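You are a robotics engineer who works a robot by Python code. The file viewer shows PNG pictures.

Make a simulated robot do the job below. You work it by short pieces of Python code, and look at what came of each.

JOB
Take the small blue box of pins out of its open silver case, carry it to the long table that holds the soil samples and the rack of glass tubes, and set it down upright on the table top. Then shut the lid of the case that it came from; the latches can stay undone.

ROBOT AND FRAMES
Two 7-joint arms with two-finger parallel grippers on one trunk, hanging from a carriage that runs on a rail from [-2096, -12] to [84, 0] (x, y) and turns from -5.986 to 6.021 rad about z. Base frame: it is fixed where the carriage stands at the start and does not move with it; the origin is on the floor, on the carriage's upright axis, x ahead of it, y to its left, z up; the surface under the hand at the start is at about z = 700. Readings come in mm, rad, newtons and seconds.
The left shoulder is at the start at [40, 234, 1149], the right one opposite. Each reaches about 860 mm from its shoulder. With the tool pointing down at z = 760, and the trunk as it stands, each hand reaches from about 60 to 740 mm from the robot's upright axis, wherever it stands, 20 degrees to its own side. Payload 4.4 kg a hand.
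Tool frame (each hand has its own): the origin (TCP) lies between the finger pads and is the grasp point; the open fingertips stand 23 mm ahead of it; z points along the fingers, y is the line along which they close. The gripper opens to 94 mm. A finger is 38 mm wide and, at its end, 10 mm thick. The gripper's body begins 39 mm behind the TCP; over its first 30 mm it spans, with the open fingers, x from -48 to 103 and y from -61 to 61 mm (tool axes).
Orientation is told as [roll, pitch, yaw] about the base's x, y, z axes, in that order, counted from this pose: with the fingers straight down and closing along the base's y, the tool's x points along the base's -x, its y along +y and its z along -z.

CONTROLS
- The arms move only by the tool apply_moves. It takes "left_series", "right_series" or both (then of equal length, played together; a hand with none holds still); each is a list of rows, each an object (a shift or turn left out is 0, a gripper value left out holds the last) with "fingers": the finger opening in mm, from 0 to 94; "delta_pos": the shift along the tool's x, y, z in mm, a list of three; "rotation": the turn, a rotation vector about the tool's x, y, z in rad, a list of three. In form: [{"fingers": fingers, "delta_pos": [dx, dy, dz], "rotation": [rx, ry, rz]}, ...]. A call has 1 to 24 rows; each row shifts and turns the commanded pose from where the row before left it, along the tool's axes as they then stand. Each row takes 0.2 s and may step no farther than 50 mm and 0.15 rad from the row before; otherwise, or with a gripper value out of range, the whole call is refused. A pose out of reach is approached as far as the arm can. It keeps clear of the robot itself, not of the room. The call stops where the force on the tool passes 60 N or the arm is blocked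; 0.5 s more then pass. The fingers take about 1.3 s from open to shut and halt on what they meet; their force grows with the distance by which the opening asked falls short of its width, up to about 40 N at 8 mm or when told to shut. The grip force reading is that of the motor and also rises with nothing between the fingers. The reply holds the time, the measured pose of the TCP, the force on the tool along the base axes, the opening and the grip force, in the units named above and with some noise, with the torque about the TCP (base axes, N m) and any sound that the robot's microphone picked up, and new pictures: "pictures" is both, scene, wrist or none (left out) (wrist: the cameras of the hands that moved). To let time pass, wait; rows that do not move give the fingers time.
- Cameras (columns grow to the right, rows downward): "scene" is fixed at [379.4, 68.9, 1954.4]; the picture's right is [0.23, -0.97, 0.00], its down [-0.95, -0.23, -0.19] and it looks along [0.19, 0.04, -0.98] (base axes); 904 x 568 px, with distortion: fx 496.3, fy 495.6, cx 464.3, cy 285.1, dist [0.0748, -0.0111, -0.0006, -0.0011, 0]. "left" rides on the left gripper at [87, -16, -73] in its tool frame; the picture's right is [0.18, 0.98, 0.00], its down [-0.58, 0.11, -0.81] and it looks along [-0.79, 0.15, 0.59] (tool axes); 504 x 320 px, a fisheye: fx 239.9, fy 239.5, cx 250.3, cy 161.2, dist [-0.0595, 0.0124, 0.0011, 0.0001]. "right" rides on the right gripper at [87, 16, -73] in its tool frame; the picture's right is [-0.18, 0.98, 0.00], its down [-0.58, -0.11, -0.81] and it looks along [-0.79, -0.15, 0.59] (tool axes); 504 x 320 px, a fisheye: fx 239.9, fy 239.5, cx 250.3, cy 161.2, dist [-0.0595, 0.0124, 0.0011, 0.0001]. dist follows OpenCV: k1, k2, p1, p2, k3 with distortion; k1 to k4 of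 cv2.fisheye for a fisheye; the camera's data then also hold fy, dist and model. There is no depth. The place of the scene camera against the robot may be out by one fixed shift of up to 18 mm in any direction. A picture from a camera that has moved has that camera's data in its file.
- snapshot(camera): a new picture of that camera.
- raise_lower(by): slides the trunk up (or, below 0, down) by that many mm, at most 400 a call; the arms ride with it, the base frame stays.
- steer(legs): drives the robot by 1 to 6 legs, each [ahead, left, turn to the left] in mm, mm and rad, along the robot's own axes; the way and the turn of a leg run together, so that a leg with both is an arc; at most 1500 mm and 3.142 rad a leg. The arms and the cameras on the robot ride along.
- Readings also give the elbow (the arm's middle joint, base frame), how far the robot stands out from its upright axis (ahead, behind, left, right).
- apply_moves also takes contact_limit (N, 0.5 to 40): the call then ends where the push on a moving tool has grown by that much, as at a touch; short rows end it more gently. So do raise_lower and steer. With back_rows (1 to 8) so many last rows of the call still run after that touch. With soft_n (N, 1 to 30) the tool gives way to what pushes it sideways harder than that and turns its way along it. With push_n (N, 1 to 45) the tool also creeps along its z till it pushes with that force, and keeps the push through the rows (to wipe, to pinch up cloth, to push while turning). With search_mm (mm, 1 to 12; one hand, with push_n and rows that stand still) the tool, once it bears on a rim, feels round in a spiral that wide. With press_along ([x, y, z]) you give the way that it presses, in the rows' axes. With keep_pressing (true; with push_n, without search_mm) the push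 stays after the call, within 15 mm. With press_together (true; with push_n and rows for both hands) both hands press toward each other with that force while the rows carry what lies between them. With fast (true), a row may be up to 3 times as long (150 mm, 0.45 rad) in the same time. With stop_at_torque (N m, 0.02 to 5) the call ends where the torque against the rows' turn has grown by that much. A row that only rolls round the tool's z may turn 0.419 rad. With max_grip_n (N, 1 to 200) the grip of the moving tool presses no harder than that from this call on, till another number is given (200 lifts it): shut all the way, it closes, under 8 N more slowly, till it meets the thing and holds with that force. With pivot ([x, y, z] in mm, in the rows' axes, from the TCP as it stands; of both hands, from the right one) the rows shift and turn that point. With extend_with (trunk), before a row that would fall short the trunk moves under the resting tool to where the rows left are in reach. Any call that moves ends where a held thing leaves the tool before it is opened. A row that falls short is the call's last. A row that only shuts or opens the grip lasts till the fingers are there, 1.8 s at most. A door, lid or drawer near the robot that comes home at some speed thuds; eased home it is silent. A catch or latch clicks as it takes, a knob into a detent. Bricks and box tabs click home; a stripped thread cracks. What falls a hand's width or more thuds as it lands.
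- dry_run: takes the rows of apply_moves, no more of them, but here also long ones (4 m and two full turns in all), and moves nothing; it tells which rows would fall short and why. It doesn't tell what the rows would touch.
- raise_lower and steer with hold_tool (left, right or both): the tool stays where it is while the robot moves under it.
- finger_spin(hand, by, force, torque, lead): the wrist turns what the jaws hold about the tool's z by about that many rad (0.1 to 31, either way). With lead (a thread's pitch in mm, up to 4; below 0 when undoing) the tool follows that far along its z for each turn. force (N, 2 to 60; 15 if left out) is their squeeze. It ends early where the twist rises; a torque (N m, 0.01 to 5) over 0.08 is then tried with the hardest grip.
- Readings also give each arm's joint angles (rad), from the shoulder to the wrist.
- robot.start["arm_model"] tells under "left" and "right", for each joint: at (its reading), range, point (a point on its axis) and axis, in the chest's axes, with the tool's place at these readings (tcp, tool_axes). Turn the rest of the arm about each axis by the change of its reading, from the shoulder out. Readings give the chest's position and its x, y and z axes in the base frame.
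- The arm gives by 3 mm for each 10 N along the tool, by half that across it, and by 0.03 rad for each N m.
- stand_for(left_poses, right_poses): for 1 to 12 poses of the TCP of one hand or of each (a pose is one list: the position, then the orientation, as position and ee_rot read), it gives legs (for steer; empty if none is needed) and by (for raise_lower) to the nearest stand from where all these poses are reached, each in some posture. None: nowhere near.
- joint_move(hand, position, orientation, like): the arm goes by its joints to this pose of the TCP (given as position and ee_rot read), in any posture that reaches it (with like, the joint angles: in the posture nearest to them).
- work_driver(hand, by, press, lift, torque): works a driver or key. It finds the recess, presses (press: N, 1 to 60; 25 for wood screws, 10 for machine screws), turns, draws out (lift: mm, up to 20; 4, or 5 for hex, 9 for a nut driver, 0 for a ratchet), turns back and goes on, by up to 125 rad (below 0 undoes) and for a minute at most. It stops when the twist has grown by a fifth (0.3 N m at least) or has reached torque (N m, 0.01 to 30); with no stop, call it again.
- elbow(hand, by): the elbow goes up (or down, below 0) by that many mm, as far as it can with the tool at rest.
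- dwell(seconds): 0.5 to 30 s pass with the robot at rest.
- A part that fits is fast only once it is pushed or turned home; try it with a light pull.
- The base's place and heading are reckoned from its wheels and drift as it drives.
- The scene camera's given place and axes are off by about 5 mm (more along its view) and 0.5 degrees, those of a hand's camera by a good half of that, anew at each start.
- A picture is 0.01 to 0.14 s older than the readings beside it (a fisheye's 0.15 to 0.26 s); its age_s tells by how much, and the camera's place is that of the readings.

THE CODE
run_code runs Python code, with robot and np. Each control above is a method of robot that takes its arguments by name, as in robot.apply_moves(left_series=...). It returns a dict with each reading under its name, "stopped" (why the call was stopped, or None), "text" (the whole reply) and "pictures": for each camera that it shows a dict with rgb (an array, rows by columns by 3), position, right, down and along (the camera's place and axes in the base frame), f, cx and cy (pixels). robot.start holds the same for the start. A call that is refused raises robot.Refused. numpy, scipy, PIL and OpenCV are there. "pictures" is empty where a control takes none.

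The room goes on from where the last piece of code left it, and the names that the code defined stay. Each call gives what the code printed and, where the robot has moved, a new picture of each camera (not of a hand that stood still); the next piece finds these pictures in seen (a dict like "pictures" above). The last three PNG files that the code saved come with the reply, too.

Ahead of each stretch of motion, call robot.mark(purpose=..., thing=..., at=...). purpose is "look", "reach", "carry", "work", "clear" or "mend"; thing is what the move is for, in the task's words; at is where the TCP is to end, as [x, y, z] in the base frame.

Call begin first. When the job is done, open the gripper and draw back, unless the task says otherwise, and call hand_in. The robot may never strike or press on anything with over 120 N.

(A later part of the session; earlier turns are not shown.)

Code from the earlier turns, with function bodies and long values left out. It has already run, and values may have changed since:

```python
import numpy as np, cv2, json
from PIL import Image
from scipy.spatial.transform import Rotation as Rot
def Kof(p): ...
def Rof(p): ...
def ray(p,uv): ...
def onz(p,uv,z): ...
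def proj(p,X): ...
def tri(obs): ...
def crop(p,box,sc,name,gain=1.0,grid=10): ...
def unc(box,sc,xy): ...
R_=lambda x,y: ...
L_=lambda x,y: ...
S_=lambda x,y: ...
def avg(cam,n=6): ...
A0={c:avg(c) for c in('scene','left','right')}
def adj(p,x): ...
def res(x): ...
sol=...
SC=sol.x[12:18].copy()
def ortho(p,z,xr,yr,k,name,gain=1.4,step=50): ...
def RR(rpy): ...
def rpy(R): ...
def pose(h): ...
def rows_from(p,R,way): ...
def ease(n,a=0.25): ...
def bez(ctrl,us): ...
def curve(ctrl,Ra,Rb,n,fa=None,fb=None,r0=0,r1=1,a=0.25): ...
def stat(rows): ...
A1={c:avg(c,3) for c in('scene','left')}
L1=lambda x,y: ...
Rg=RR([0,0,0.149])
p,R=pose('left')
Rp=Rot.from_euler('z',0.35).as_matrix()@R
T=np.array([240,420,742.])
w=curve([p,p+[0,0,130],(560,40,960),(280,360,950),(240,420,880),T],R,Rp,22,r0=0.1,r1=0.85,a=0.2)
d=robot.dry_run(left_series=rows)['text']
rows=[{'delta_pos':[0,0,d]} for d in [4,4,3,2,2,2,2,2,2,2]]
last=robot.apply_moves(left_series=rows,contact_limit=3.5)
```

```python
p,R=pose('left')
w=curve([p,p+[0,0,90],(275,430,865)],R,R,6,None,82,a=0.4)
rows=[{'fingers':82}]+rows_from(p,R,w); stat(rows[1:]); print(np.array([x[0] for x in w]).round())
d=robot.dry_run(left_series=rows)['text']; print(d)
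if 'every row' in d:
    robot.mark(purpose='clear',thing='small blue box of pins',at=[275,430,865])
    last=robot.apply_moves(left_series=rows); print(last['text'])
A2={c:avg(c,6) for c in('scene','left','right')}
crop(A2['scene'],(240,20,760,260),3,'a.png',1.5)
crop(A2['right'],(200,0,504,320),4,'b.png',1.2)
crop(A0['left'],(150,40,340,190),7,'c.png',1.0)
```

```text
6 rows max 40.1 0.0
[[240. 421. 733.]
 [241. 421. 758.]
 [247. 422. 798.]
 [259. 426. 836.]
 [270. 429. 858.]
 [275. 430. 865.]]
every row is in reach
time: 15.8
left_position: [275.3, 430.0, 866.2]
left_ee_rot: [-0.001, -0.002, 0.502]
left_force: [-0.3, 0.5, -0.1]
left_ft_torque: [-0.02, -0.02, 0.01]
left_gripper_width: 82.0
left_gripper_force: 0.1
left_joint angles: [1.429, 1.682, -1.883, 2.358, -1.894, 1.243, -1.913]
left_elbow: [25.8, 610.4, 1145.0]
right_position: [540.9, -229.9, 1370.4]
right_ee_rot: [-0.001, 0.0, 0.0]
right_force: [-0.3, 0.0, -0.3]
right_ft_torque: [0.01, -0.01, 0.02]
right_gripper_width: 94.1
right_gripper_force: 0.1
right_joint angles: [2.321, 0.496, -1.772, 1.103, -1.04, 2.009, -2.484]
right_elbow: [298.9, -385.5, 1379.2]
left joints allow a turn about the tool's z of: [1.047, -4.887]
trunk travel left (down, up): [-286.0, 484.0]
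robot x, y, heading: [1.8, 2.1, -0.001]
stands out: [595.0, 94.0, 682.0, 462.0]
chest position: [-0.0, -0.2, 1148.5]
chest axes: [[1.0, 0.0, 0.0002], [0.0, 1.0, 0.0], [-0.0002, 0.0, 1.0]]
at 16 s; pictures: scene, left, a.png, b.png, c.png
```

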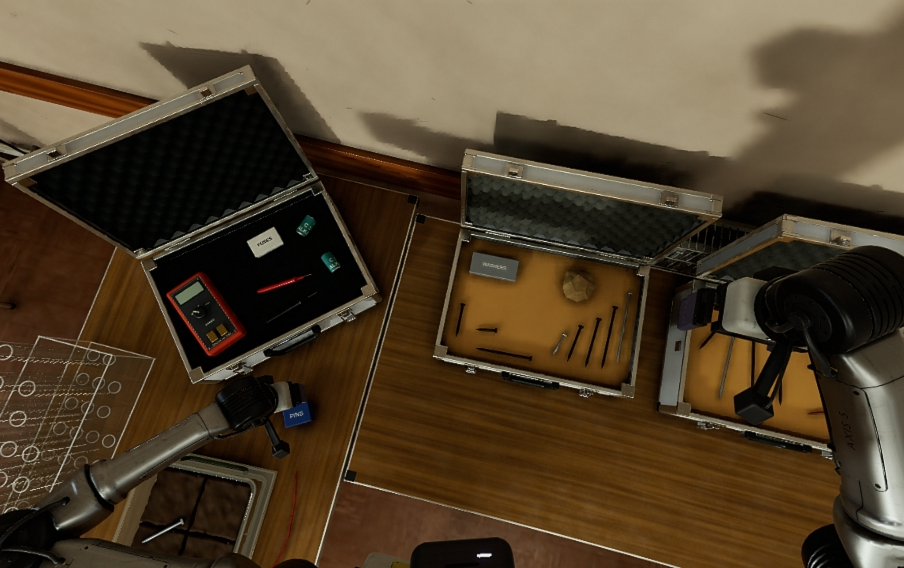

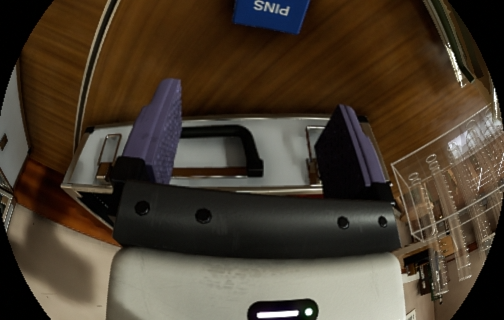

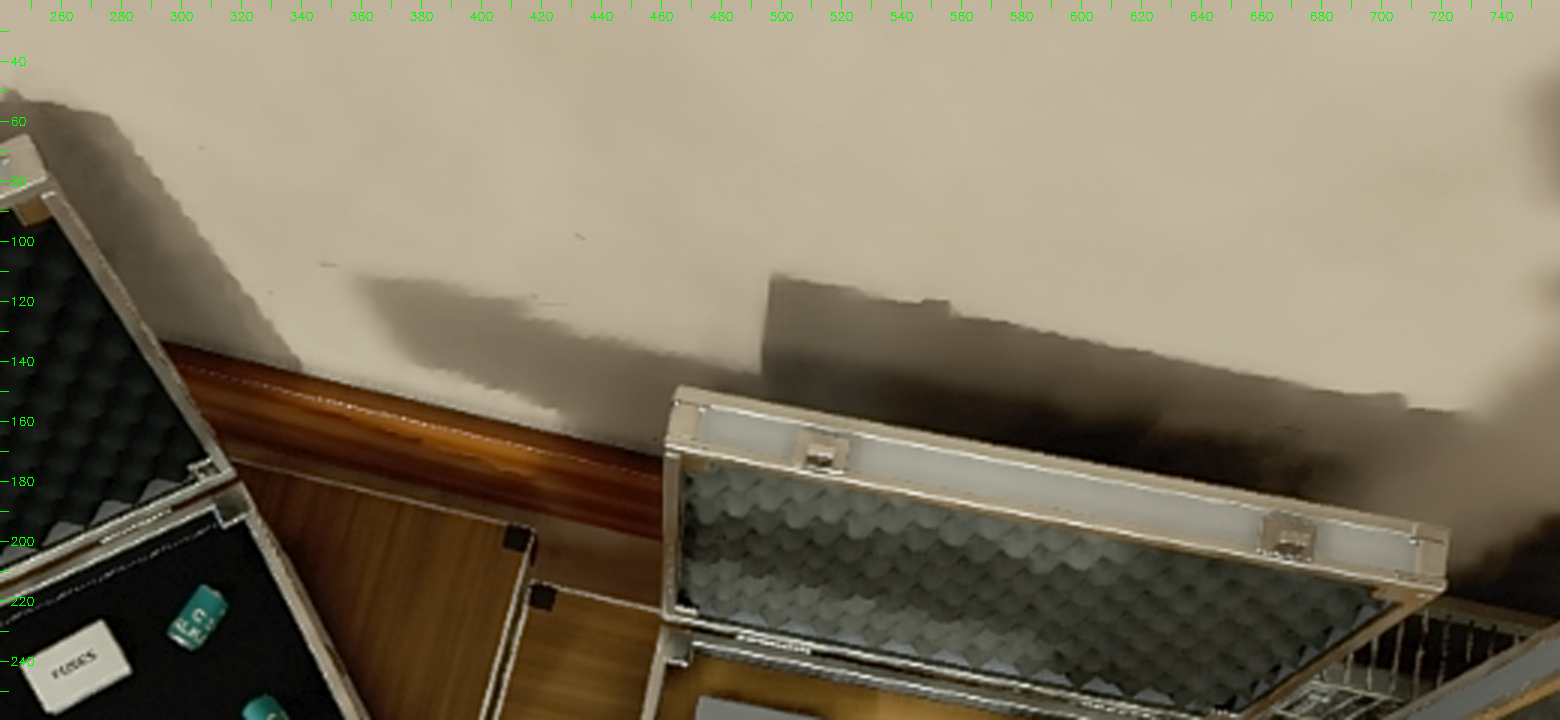

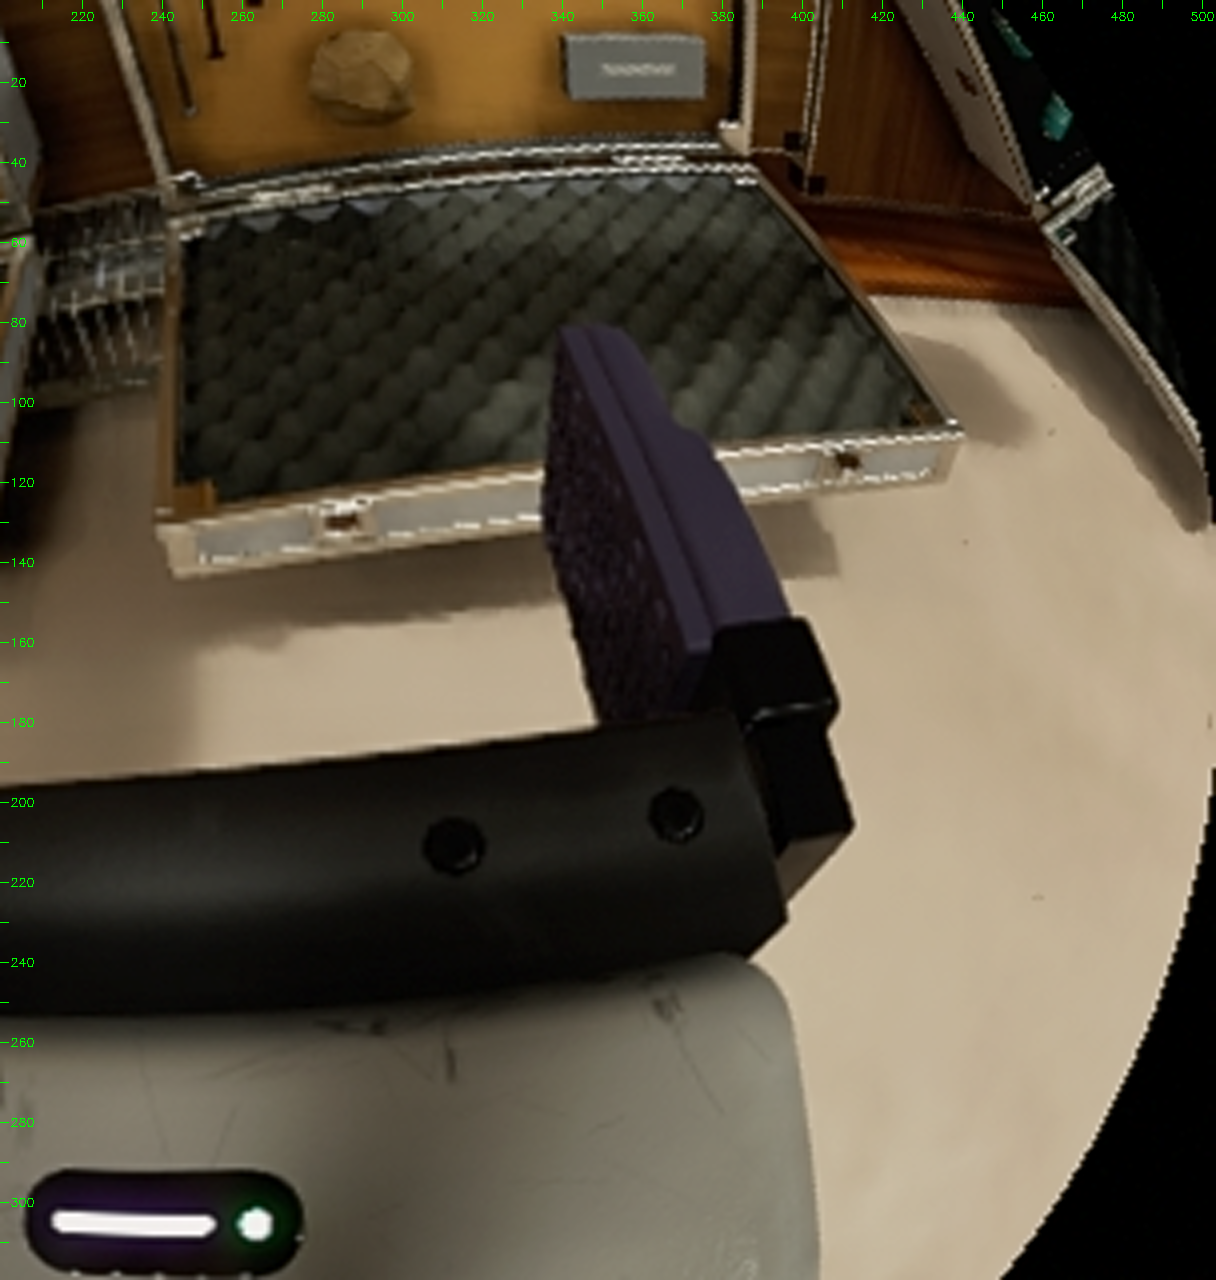

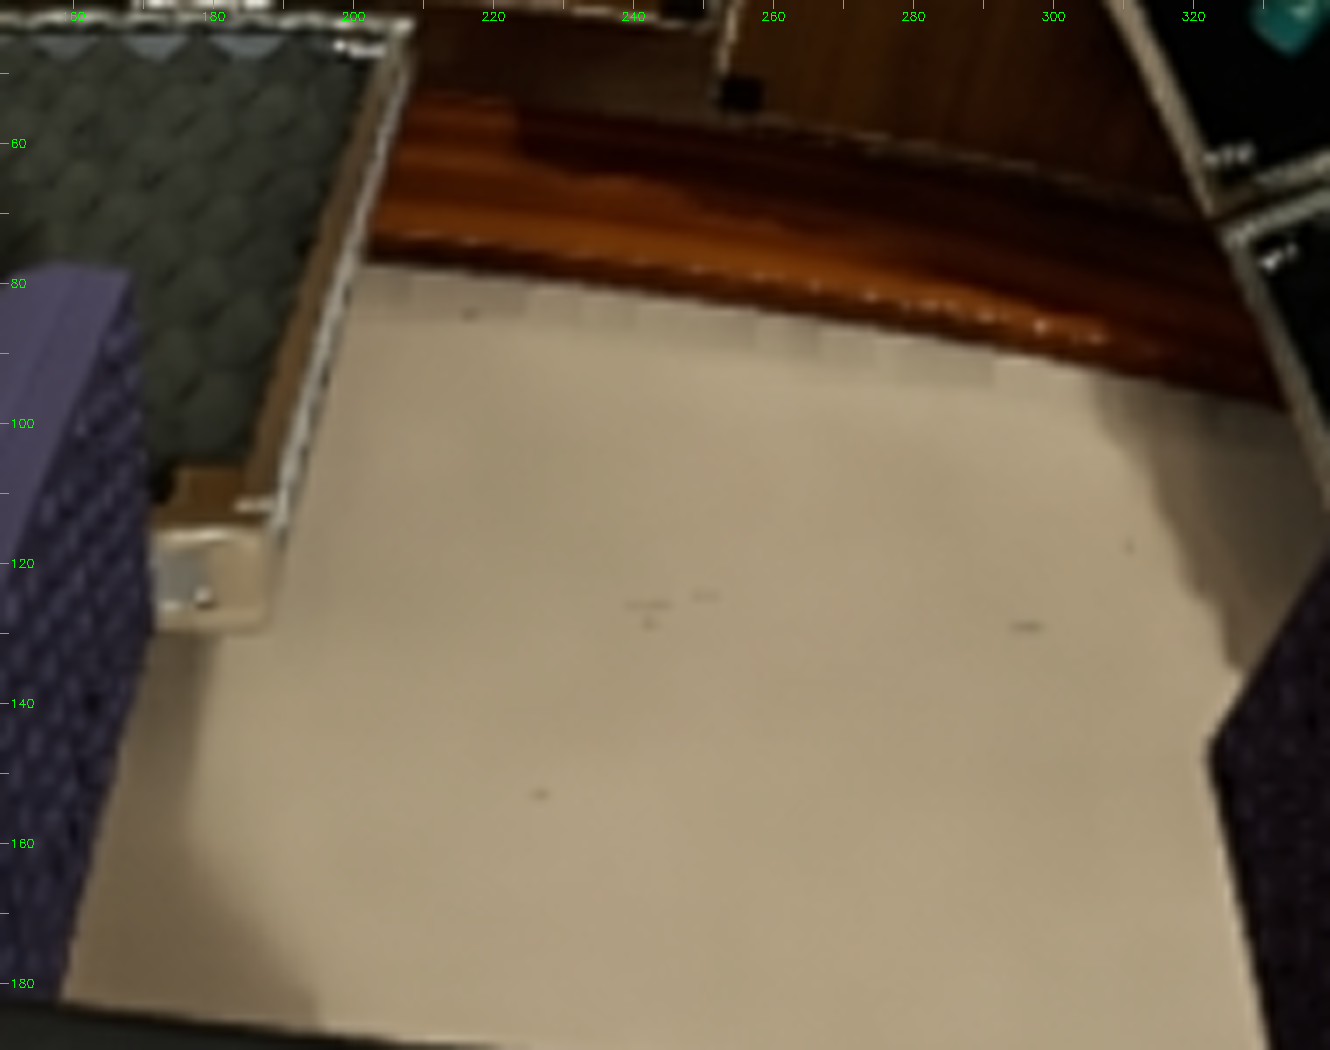

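```python
sc2=adj(A2['scene'],SC); r2=adj(A2['right'],sol.x[:6]); l0=adj(A0['left'],sol.x[6:12])
print('wall',tri([(sc2,unc((240,20),3,(579,236))),(r2,unc((200,0),4,(965,542))),(l0,unc((150,40),7,(540,795)))]))
print('wall',tri([(sc2,unc((240,20),3,(327,265))),(r2,unc((200,0),4,(1051,432))),(l0,unc((150,40),7,(1027,627)))]))
# case frame: origin on hinge line middle; u ahead (to wall), v left
CY=0.040; H=np.array([762.5,-73,816.])
def cf(u,v,w_): return H+np.array([np.cos(CY)*u-np.sin(CY)*v,np.sin(CY)*u+np.cos(CY)*v,w_])
def lidpt(r,t,v,th): return cf(-r*np.cos(th)+t*np.sin(th),v,r*np.sin(th)+t*np.cos(th))
def overlay(p,box,k,name,th,L=311,T=35,W=227,gain=1.4):
    im=crop(p,box,k,name,gain)
    def ln(a,b,c):
        X=np.linspace(a,b,40); ok=((X-p['position'])@p['along'])>5
        if ok.sum()<2: return
        uv=(proj(p,X[ok])-box[:2]+.5)*k
        cv2.polylines(im,[uv.round().astype(np.int32)],False,c,1)
    for t,a,c in((0,0,(255,0,0)),(0,th,(0,255,255)),(T,th,(255,255,0))):
        q=[lidpt(3,t,W,a),lidpt(L,t,W,a),lidpt(L,t,-W,a),lidpt(3,t,-W,a)]
        for i in range(4): ln(q[i],q[(i+1)%4],c)
    Image.fromarray(im).save(name)
th=np.radians(91.6)
overlay(sc2,(420,135,740,410),5,'a.png',th)
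overlay(A1['left'],(0,0,504,260),3,'b.png',th)
overlay(r2,(210,0,460,160),6,'c.png',th)
```

```text
wall (array([ 894.7,  242.2, 1096.4]), [0.2, 0.6, 0.8])
wall (array([891.6, 428.2, 988.9]), [0.4, 0.4, 0.7])
at 16 s; pictures: a.png, b.png, c.png
```

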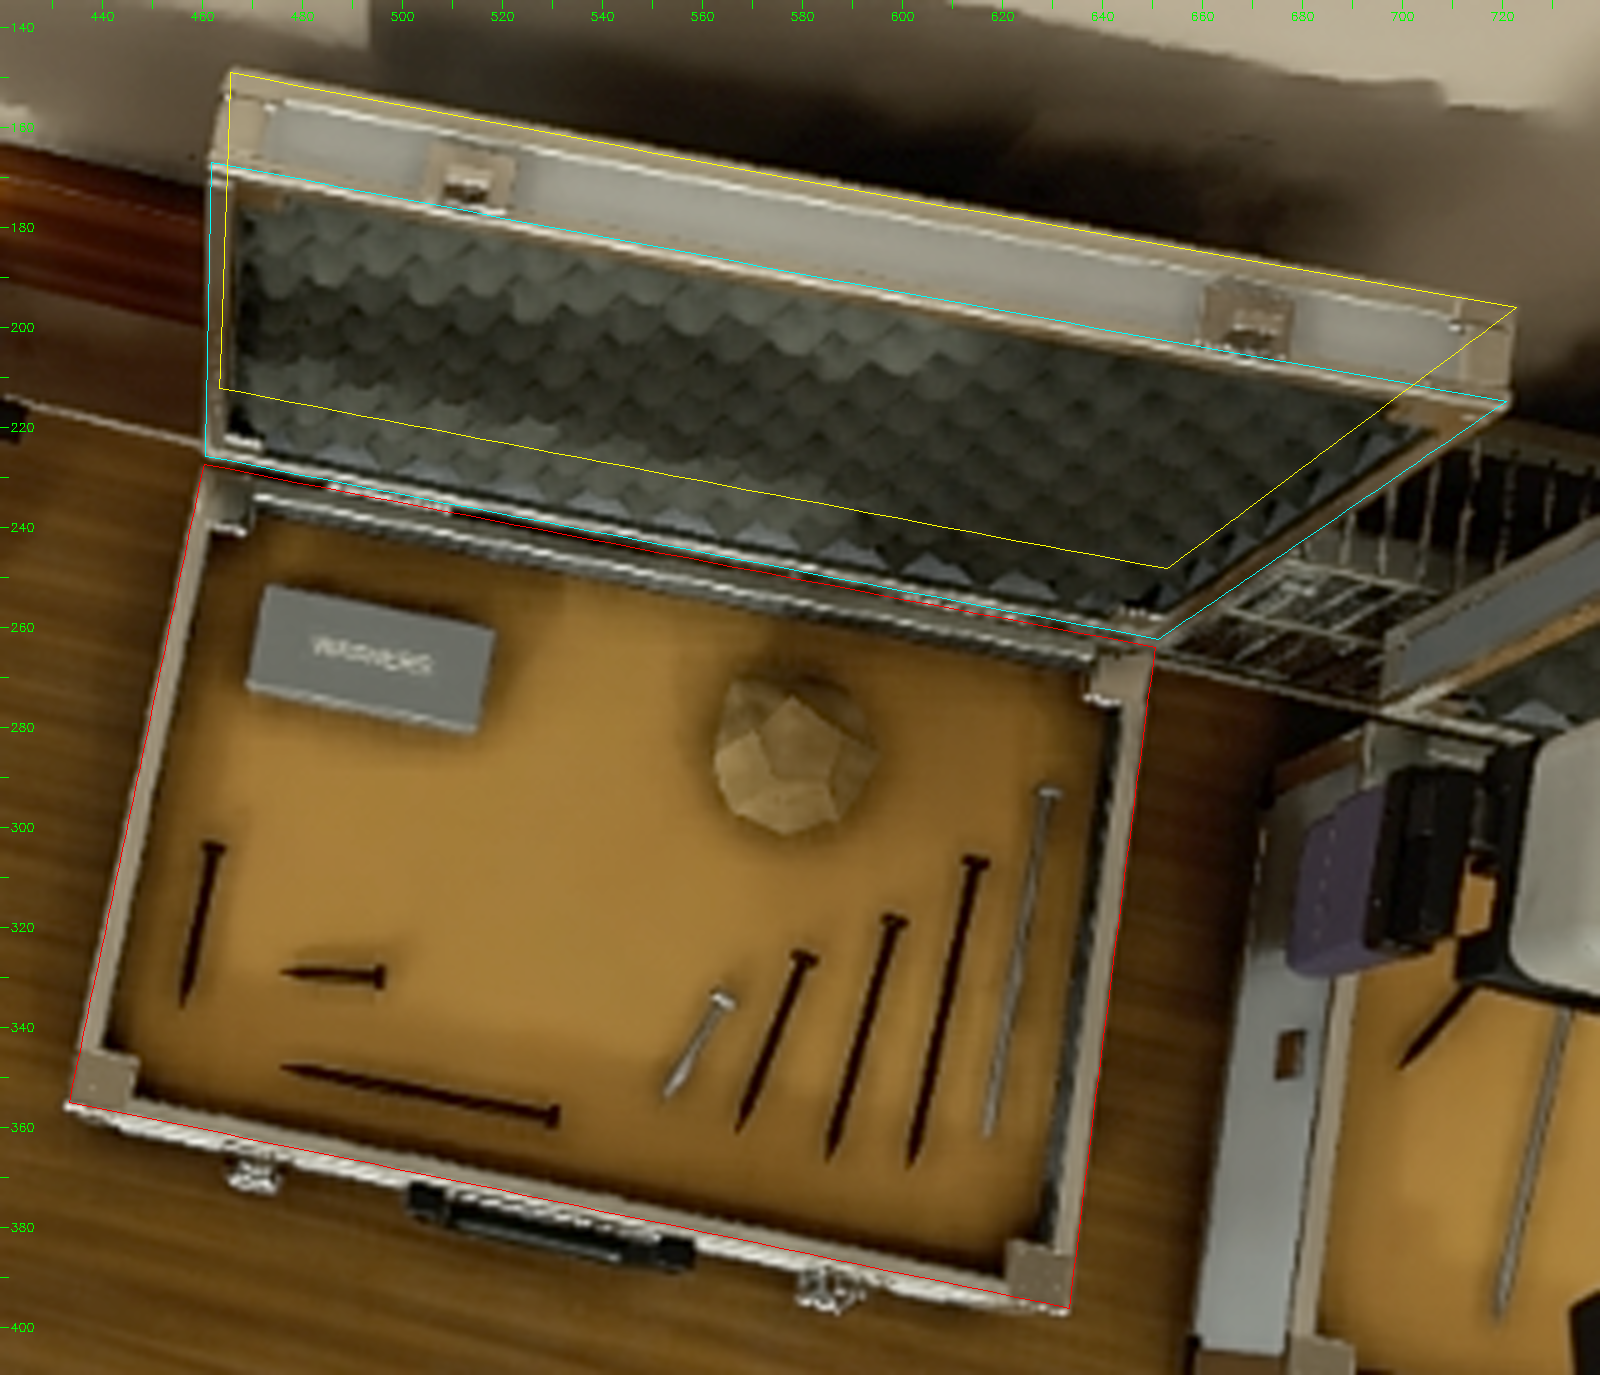

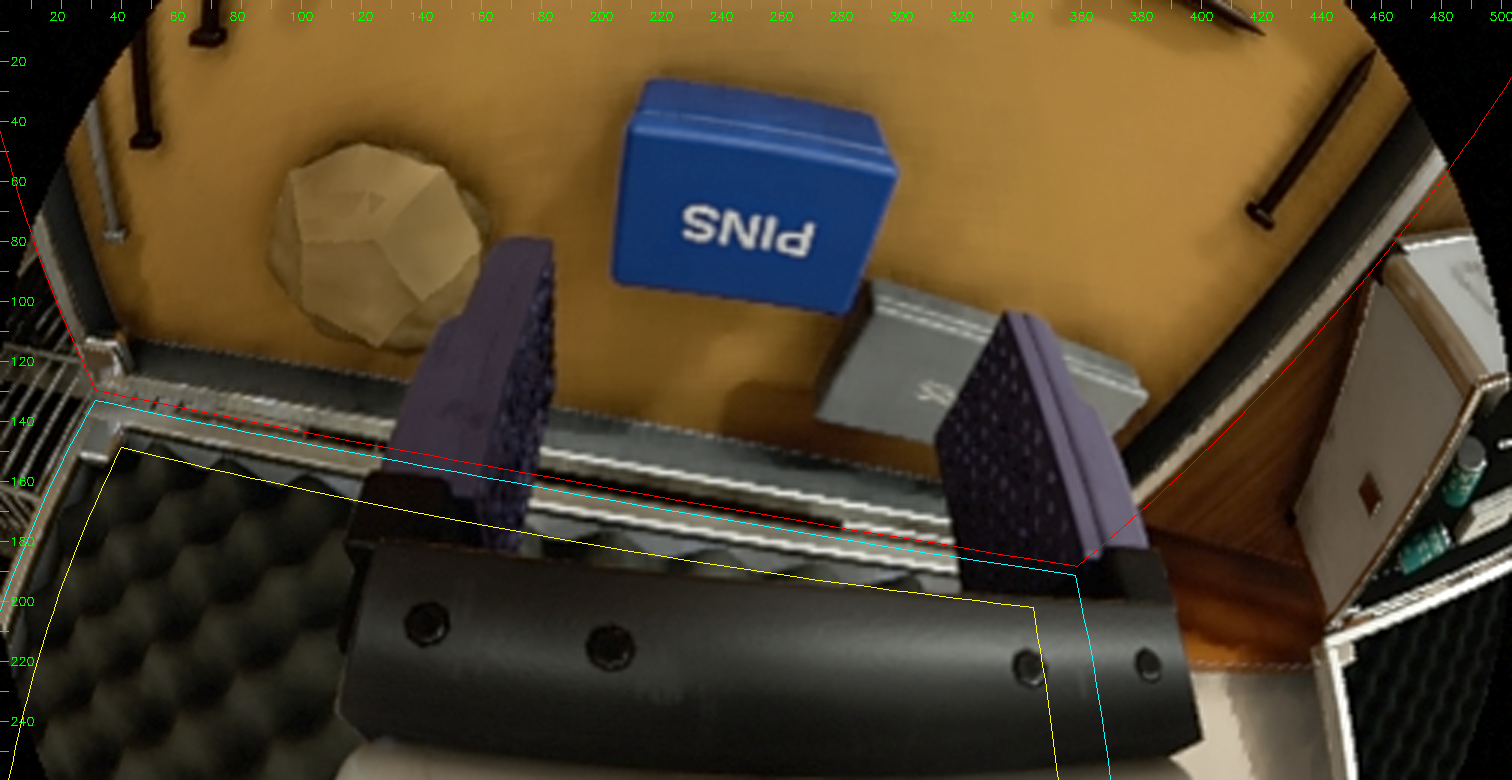

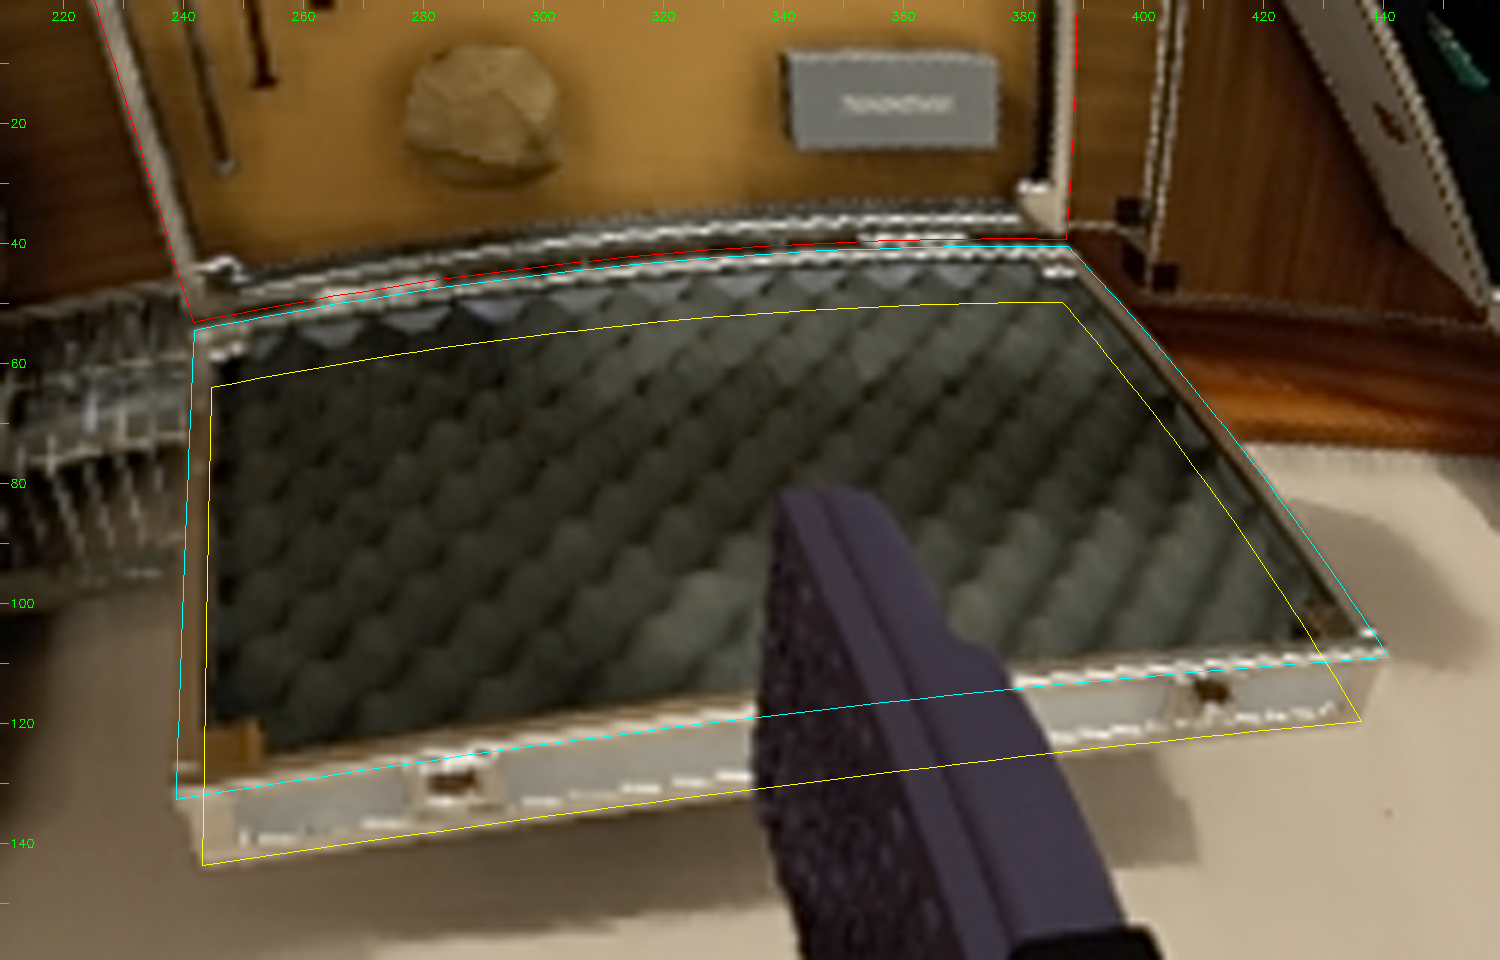

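```python
V=-40; LL=311; TT=38
def Rtool(al):
    z=np.array([np.sin(al),0,-np.cos(al)]); x=np.array([0,1.,0]); y=np.cross(z,x)
    return Rot.from_euler('z',CY).as_matrix()@np.stack([x,y,z],1)
def fork(thd):
    k=(91-thd)/91; al=np.radians(30+22*k); Q=Rtool(al)
    M=lidpt(LL,TT/2,V,np.radians(thd)); yM=12+(-22-12)*k
    return M-Q@np.array([0,yM,-9.]),Q
p,R=pose('right')
g,Q=fork(91); pre=g-Q[:,2]*60
print(g,pre,rpy(Q),Q[:,1])
w1=curve([p,(620,-150,1330),pre-Q[:,2]*80,pre],R,Q,15,None,80,a=0.2)
rows1=rows_from(p,R,w1); stat(rows1)
allw=w1+[(g,Q,66)]+[(*fork(t),70) for t in(80,65,50,35,20,10,4)]
print(robot.dry_run(right_series=rows_from(p,R,allw))['text'])
# side-view sketch
im=np.full((900,1100,3),255,np.uint8)
def s2(X): d=X-H; u=d[0]*np.cos(CY)+d[1]*np.sin(CY); return (int(880+2*u),int(840-2*d[2]))
for t,f in((91,66),(75,66),(55,66),(35,66),(18,74),(5,74)):
    a=np.radians(t); cv2.polylines(im,[np.array([s2(lidpt(r,tt,V,a)) for r,tt in((0,0),(LL,0),(LL,TT),(0,TT))])],True,(0,0,0))
    q,Qq=fork(t)
    for sg in(1,-1): cv2.polylines(im,[np.array([s2(q+Qq@np.array([0,sg*y,z])) for y,z in((f/2,23),(f/2+10,23),(f/2+14,-39),(f/2,-39))])],True,(200,0,0))
    cv2.polylines(im,[np.array([s2(q+Qq@np.array([0,y,z])) for y,z in((55,-39),(55,-69),(-55,-69),(-55,-39))])],True,(0,0,200))
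cv2.polylines(im,[np.array([s2(cf(u,V,w_)) for u,w_ in((0,0),(-LL,0),(-LL,-30),(0,-30))])],True,(0,120,0))
Image.fromarray(im).save('a.png')
```

```text
[ 782.617 -112.227 1112.827] [ 752.641 -113.427 1164.788] [ 0.524 -0.    -1.531] [0.865 0.035 0.5  ]
15 rows max 27.2 0.133
every row is in reach
at 16 s; pictures: scene, a.png
```

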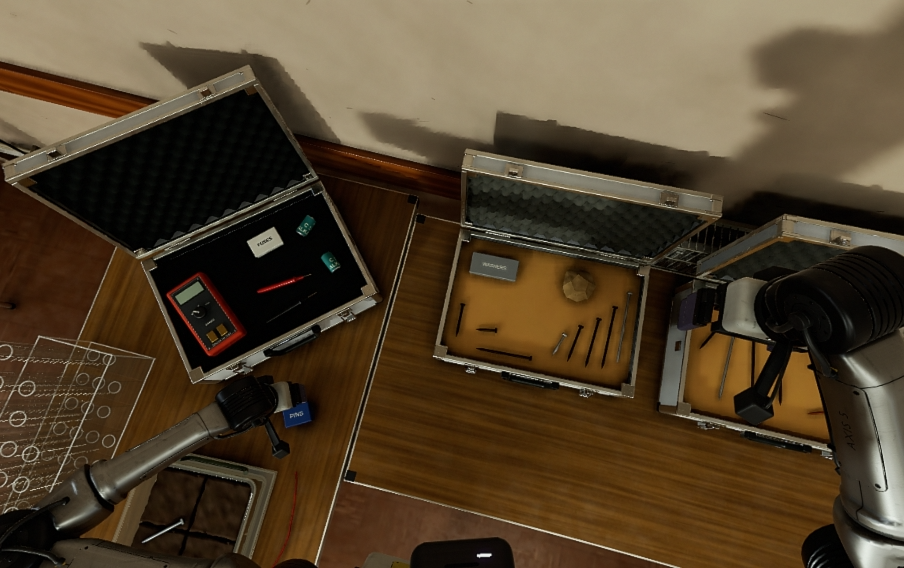

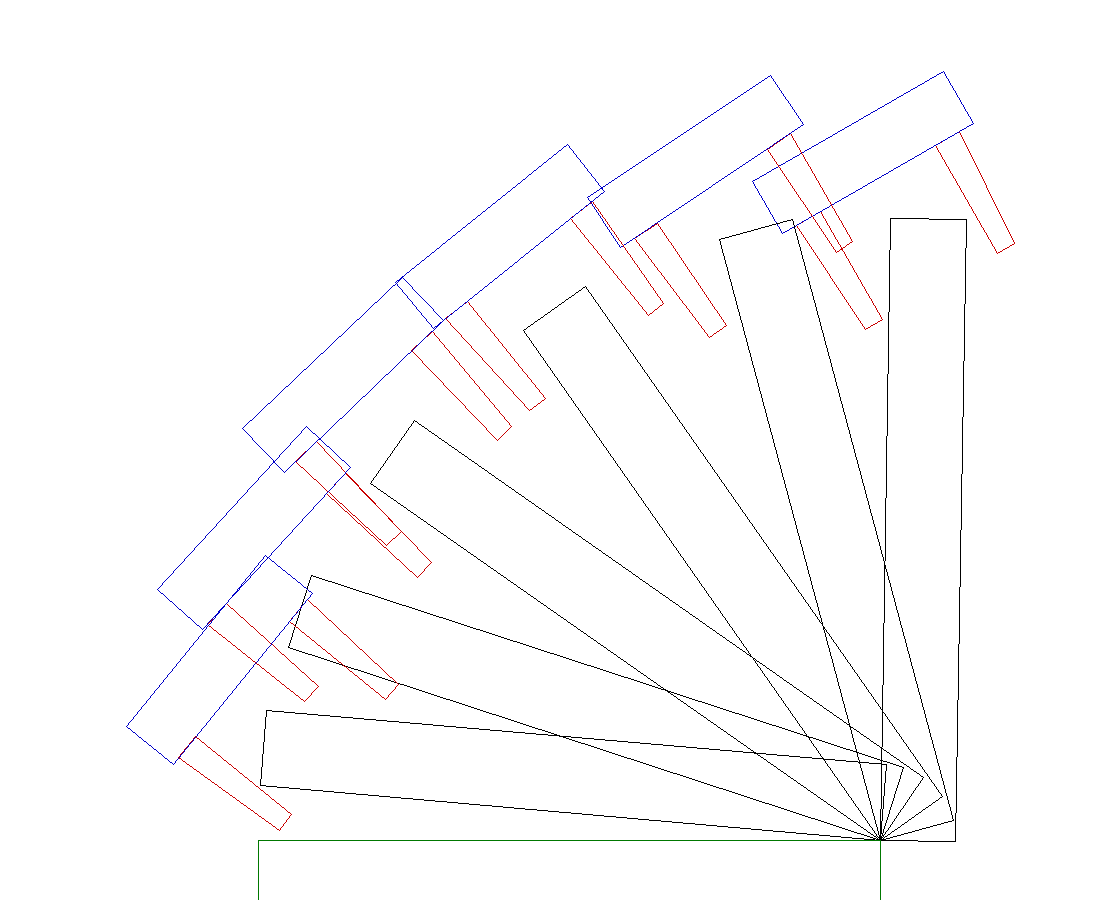

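```python
def fork(thd):
    k=(91-thd)/91; al=np.radians(30+22*k); Q=Rtool(al)
    M=lidpt(LL,TT/2,V,np.radians(thd)); yM=11+(-20-11)*k
    return M-Q@np.array([0,yM,-9.]),Q
g,Q=fork(91); pre=g-Q[:,2]*50
w1=curve([p,(620,-150,1330),pre-Q[:,2]*80,pre],R,Q,15,None,70,a=0.2)
rows1=rows_from(p,R,w1); stat(rows1)
robot.mark(purpose='reach',thing='lid of the case',at=g.round().tolist())
last=robot.apply_moves(right_series=rows1); print(last['text'])
A3={c:avg(c,3) for c in('scene','right')}
overlay(A3['right'],(0,0,504,260),3,'a.png',np.radians(91),T=38)
```

```text
15 rows max 28.0 0.133
time: 19.2
left_position: [275.3, 430.0, 866.2]
left_ee_rot: [-0.001, -0.003, 0.504]
left_force: [0.1, -0.4, -0.1]
left_ft_torque: [-0.03, -0.01, 0.04]
left_gripper_width: 82.0
left_gripper_force: 0.1
left_joint angles: [1.429, 1.682, -1.883, 2.356, -1.894, 1.243, -1.913]
left_elbow: [26.6, 609.1, 1140.2]
right_position: [758.6, -114.6, 1157.0]
right_ee_rot: [0.525, 0.002, -1.535]
right_force: [0.8, -0.1, 0.3]
right_ft_torque: [0.03, 0.0, -0.03]
right_gripper_width: 70.1
right_gripper_force: 0.1
right_joint angles: [1.988, 0.169, -2.073, 0.85, -1.272, 1.101, -0.969]
right_elbow: [387.5, -268.7, 1284.8]
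right joints allow a turn about the tool's z of: [4.014, -1.92]
trunk travel left (down, up): [-286.0, 484.0]
robot x, y, heading: [1.8, 2.1, -0.001]
stands out: [809.0, 94.0, 682.0, 355.0]
chest position: [0.7, 0.1, 1149.8]
chest axes: [[1.0, 0.0, 0.0], [0.0, 1.0, -0.0001], [0.0, 0.0001, 1.0]]
at 19 s; pictures: scene, right, a.png
```

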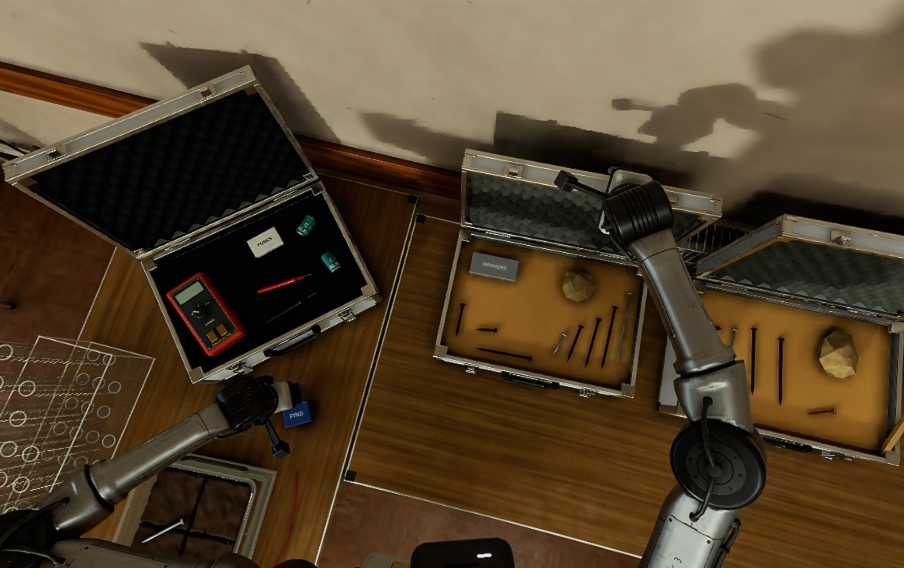

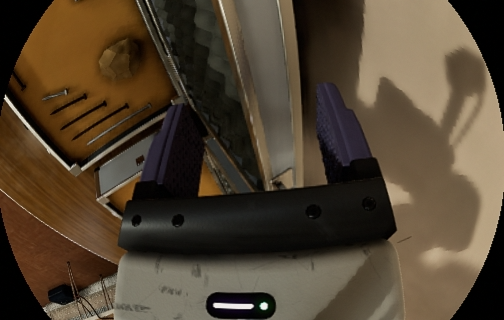

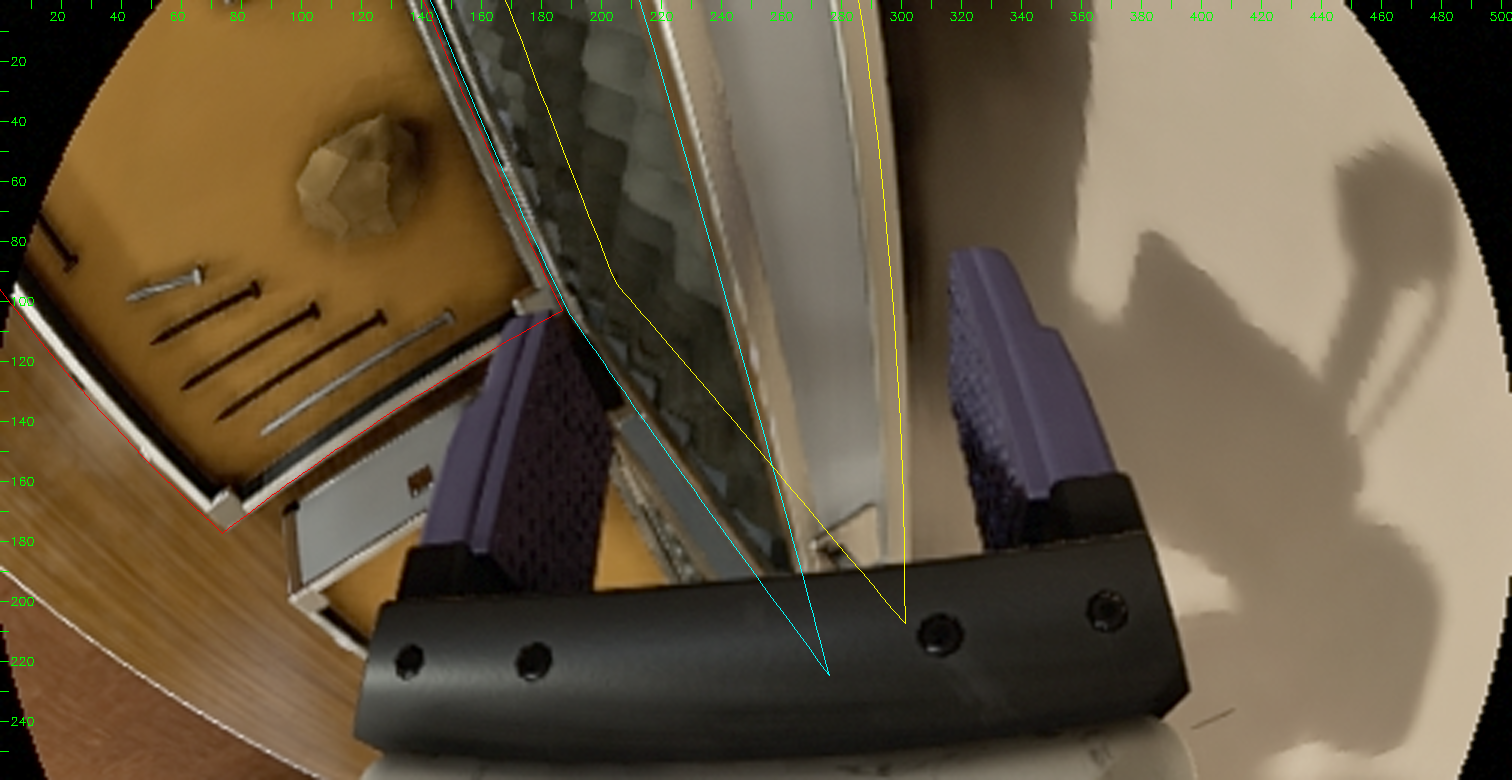

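```python
p,R=pose('right')
print([((proj(A3['right'],p+R@np.array(v))[0]+.5)*3).round() for v in[(19,-35,23),(19,35,23),(-19,35,23),(-19,-35,23)]])
g,Q=fork(91.5)
w=curve([p,g+Q[:,1]*1.5-Q[:,2]*30,g],R,Q,4,a=0.4)+[(*fork(t),None) for t in(90.5,89,87,85,83,82)]
rows=rows_from(p,R,w); stat(rows)
robot.mark(purpose='work',thing='lid of the case',at=fork(4)[0].round().tolist())
last=robot.apply_moves(right_series=rows); print(last['text'])
A4={c:avg(c,3) for c in('scene','right')}
overlay(A4['right'],(0,0,504,260),3,'a.png',np.radians(83.5),T=38)
overlay(adj(A4['scene'],SC),(420,135,740,410),4,'b.png',np.radians(83.5),T=38)
```

```text
[array([544., 300.]), array([953., 240.]), array([951., 396.]), array([612., 437.])]
10 rows max 19.5 0.008
time: 21.5
left_position: [275.5, 430.2, 866.3]
left_ee_rot: [-0.001, -0.003, 0.504]
left_force: [0.7, 0.4, 0.4]
left_ft_torque: [-0.01, 0.01, -0.04]
left_gripper_width: 82.0
left_gripper_force: 0.2
left_joint angles: [1.431, 1.684, -1.881, 2.358, -1.892, 1.244, -1.913]
left_elbow: [23.8, 609.9, 1142.5]
right_position: [737.1, -113.4, 1114.1]
right_ee_rot: [0.565, 0.0, -1.527]
right_force: [0.9, -0.2, 1.6]
right_ft_torque: [0.02, -0.05, -0.02]
right_gripper_width: 70.2
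right_gripper_force: 1.5
right_joint angles: [2.019, 0.241, -2.161, 1.103, -1.356, 0.955, -0.784]
right_elbow: [379.5, -299.1, 1294.2]
right joints allow a turn about the tool's z of: [3.84, -2.094]
trunk travel left (down, up): [-286.0, 484.0]
robot x, y, heading: [1.8, 2.1, -0.001]
stands out: [788.0, 94.0, 682.0, 384.0]
chest position: [0.2, -0.2, 1147.8]
chest axes: [[1.0, 0.0, 0.0002], [0.0, 1.0, 0.0], [-0.0002, 0.0, 1.0]]
at 21 s; pictures: scene, right, a.png, b.png
```

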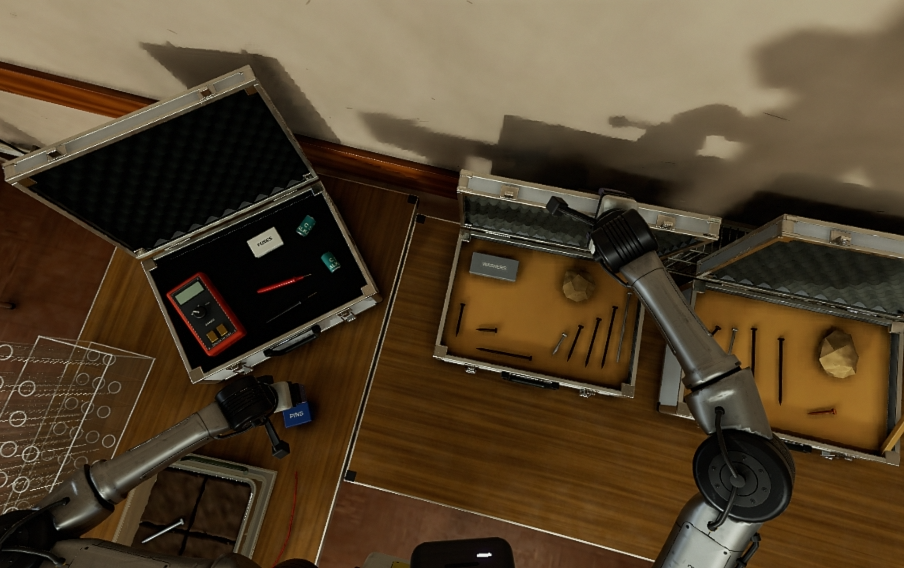

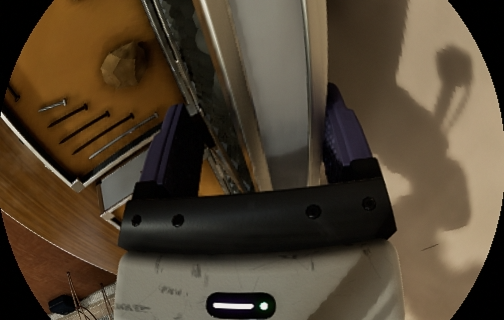

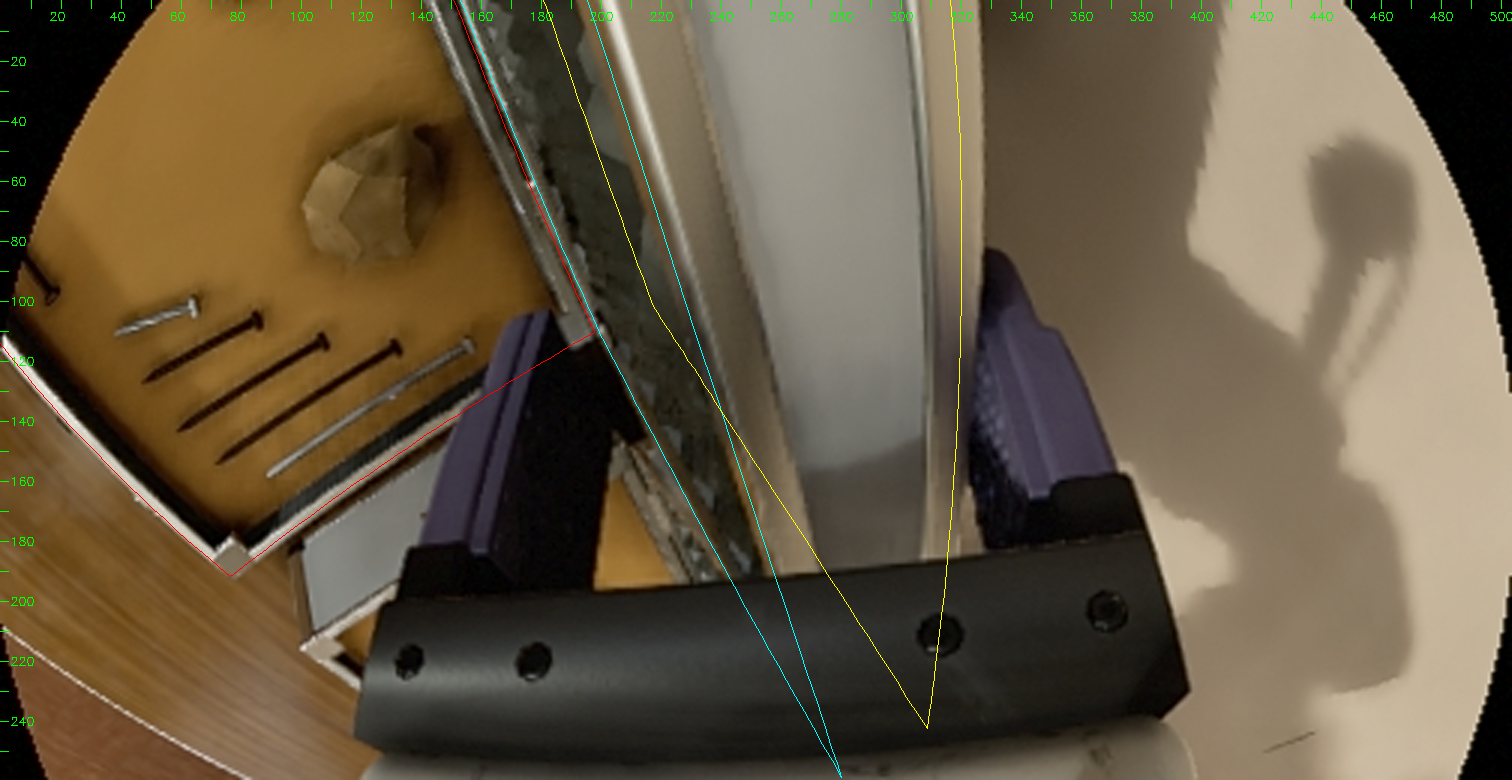

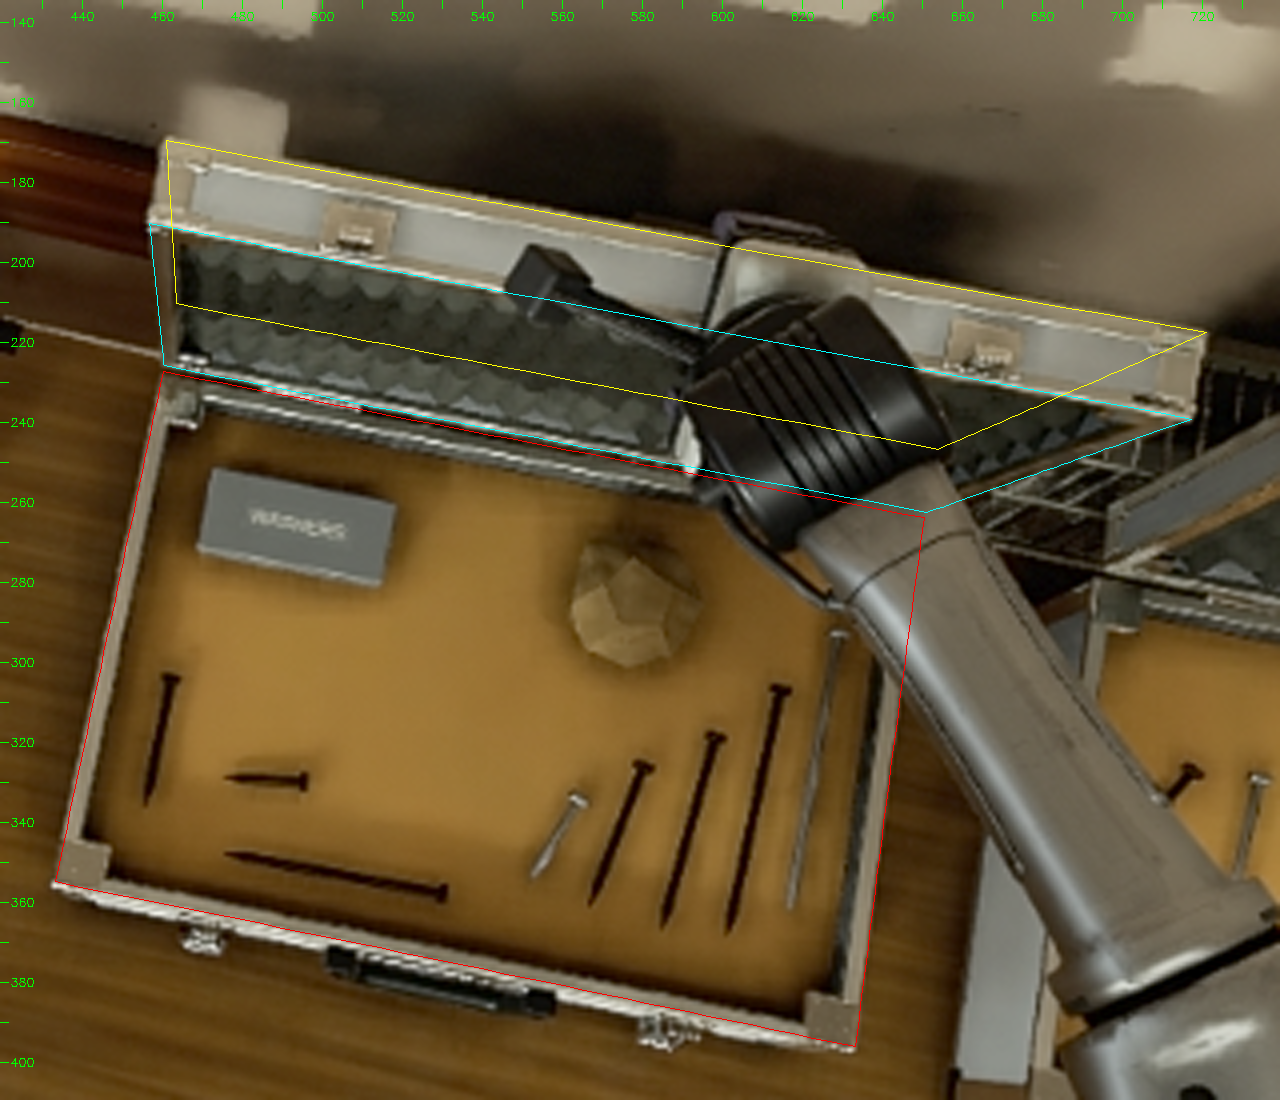

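```python
p,R=pose('right')
w=[(*fork(82+(9-82)*u),None) for u in ease(20,0.2)]
rows=rows_from(p,R,w); stat(rows)
last=robot.apply_moves(right_series=rows); print(last['text'])
A5={c:avg(c,4) for c in('scene','right')}
overlay(A5['right'],(0,0,504,260),3,'a.png',np.radians(9),T=38)
overlay(adj(A5['scene'],SC),(400,185,720,430),4,'b.png',np.radians(9),T=38)
```

```text
20 rows max 23.2 0.019
time: 25.7
left_position: [275.0, 430.2, 866.2]
left_ee_rot: [-0.001, -0.003, 0.504]
left_force: [0.7, 1.4, 0.3]
left_ft_torque: [0.02, 0.03, 0.02]
left_gripper_width: 82.0
left_gripper_force: 0.1
left_joint angles: [1.429, 1.682, -1.883, 2.358, -1.894, 1.243, -1.913]
left_elbow: [23.8, 609.9, 1142.5]
right_position: [476.7, -125.8, 889.8]
right_ee_rot: [0.867, 0.0, -1.533]
right_force: [-0.5, -0.4, -2.3]
right_ft_torque: [0.08, -0.03, -0.03]
right_gripper_width: 70.3
right_gripper_force: 1.4
right_joint angles: [1.684, 0.546, -2.232, 2.244, -2.784, 1.34, 0.494]
right_elbow: [372.5, -406.2, 1167.9]
right joints allow a turn about the tool's z of: [2.967, -3.84]
trunk travel left (down, up): [-286.0, 484.0]
robot x, y, heading: [1.8, 2.1, -0.001]
stands out: [522.0, 94.0, 682.0, 487.0]
chest position: [-0.2, -0.2, 1148.3]
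chest axes: [[1.0, 0.0, -0.0002], [0.0, 1.0, 0.0], [0.0002, 0.0, 1.0]]
at 26 s; pictures: scene, right, a.png, b.png
```

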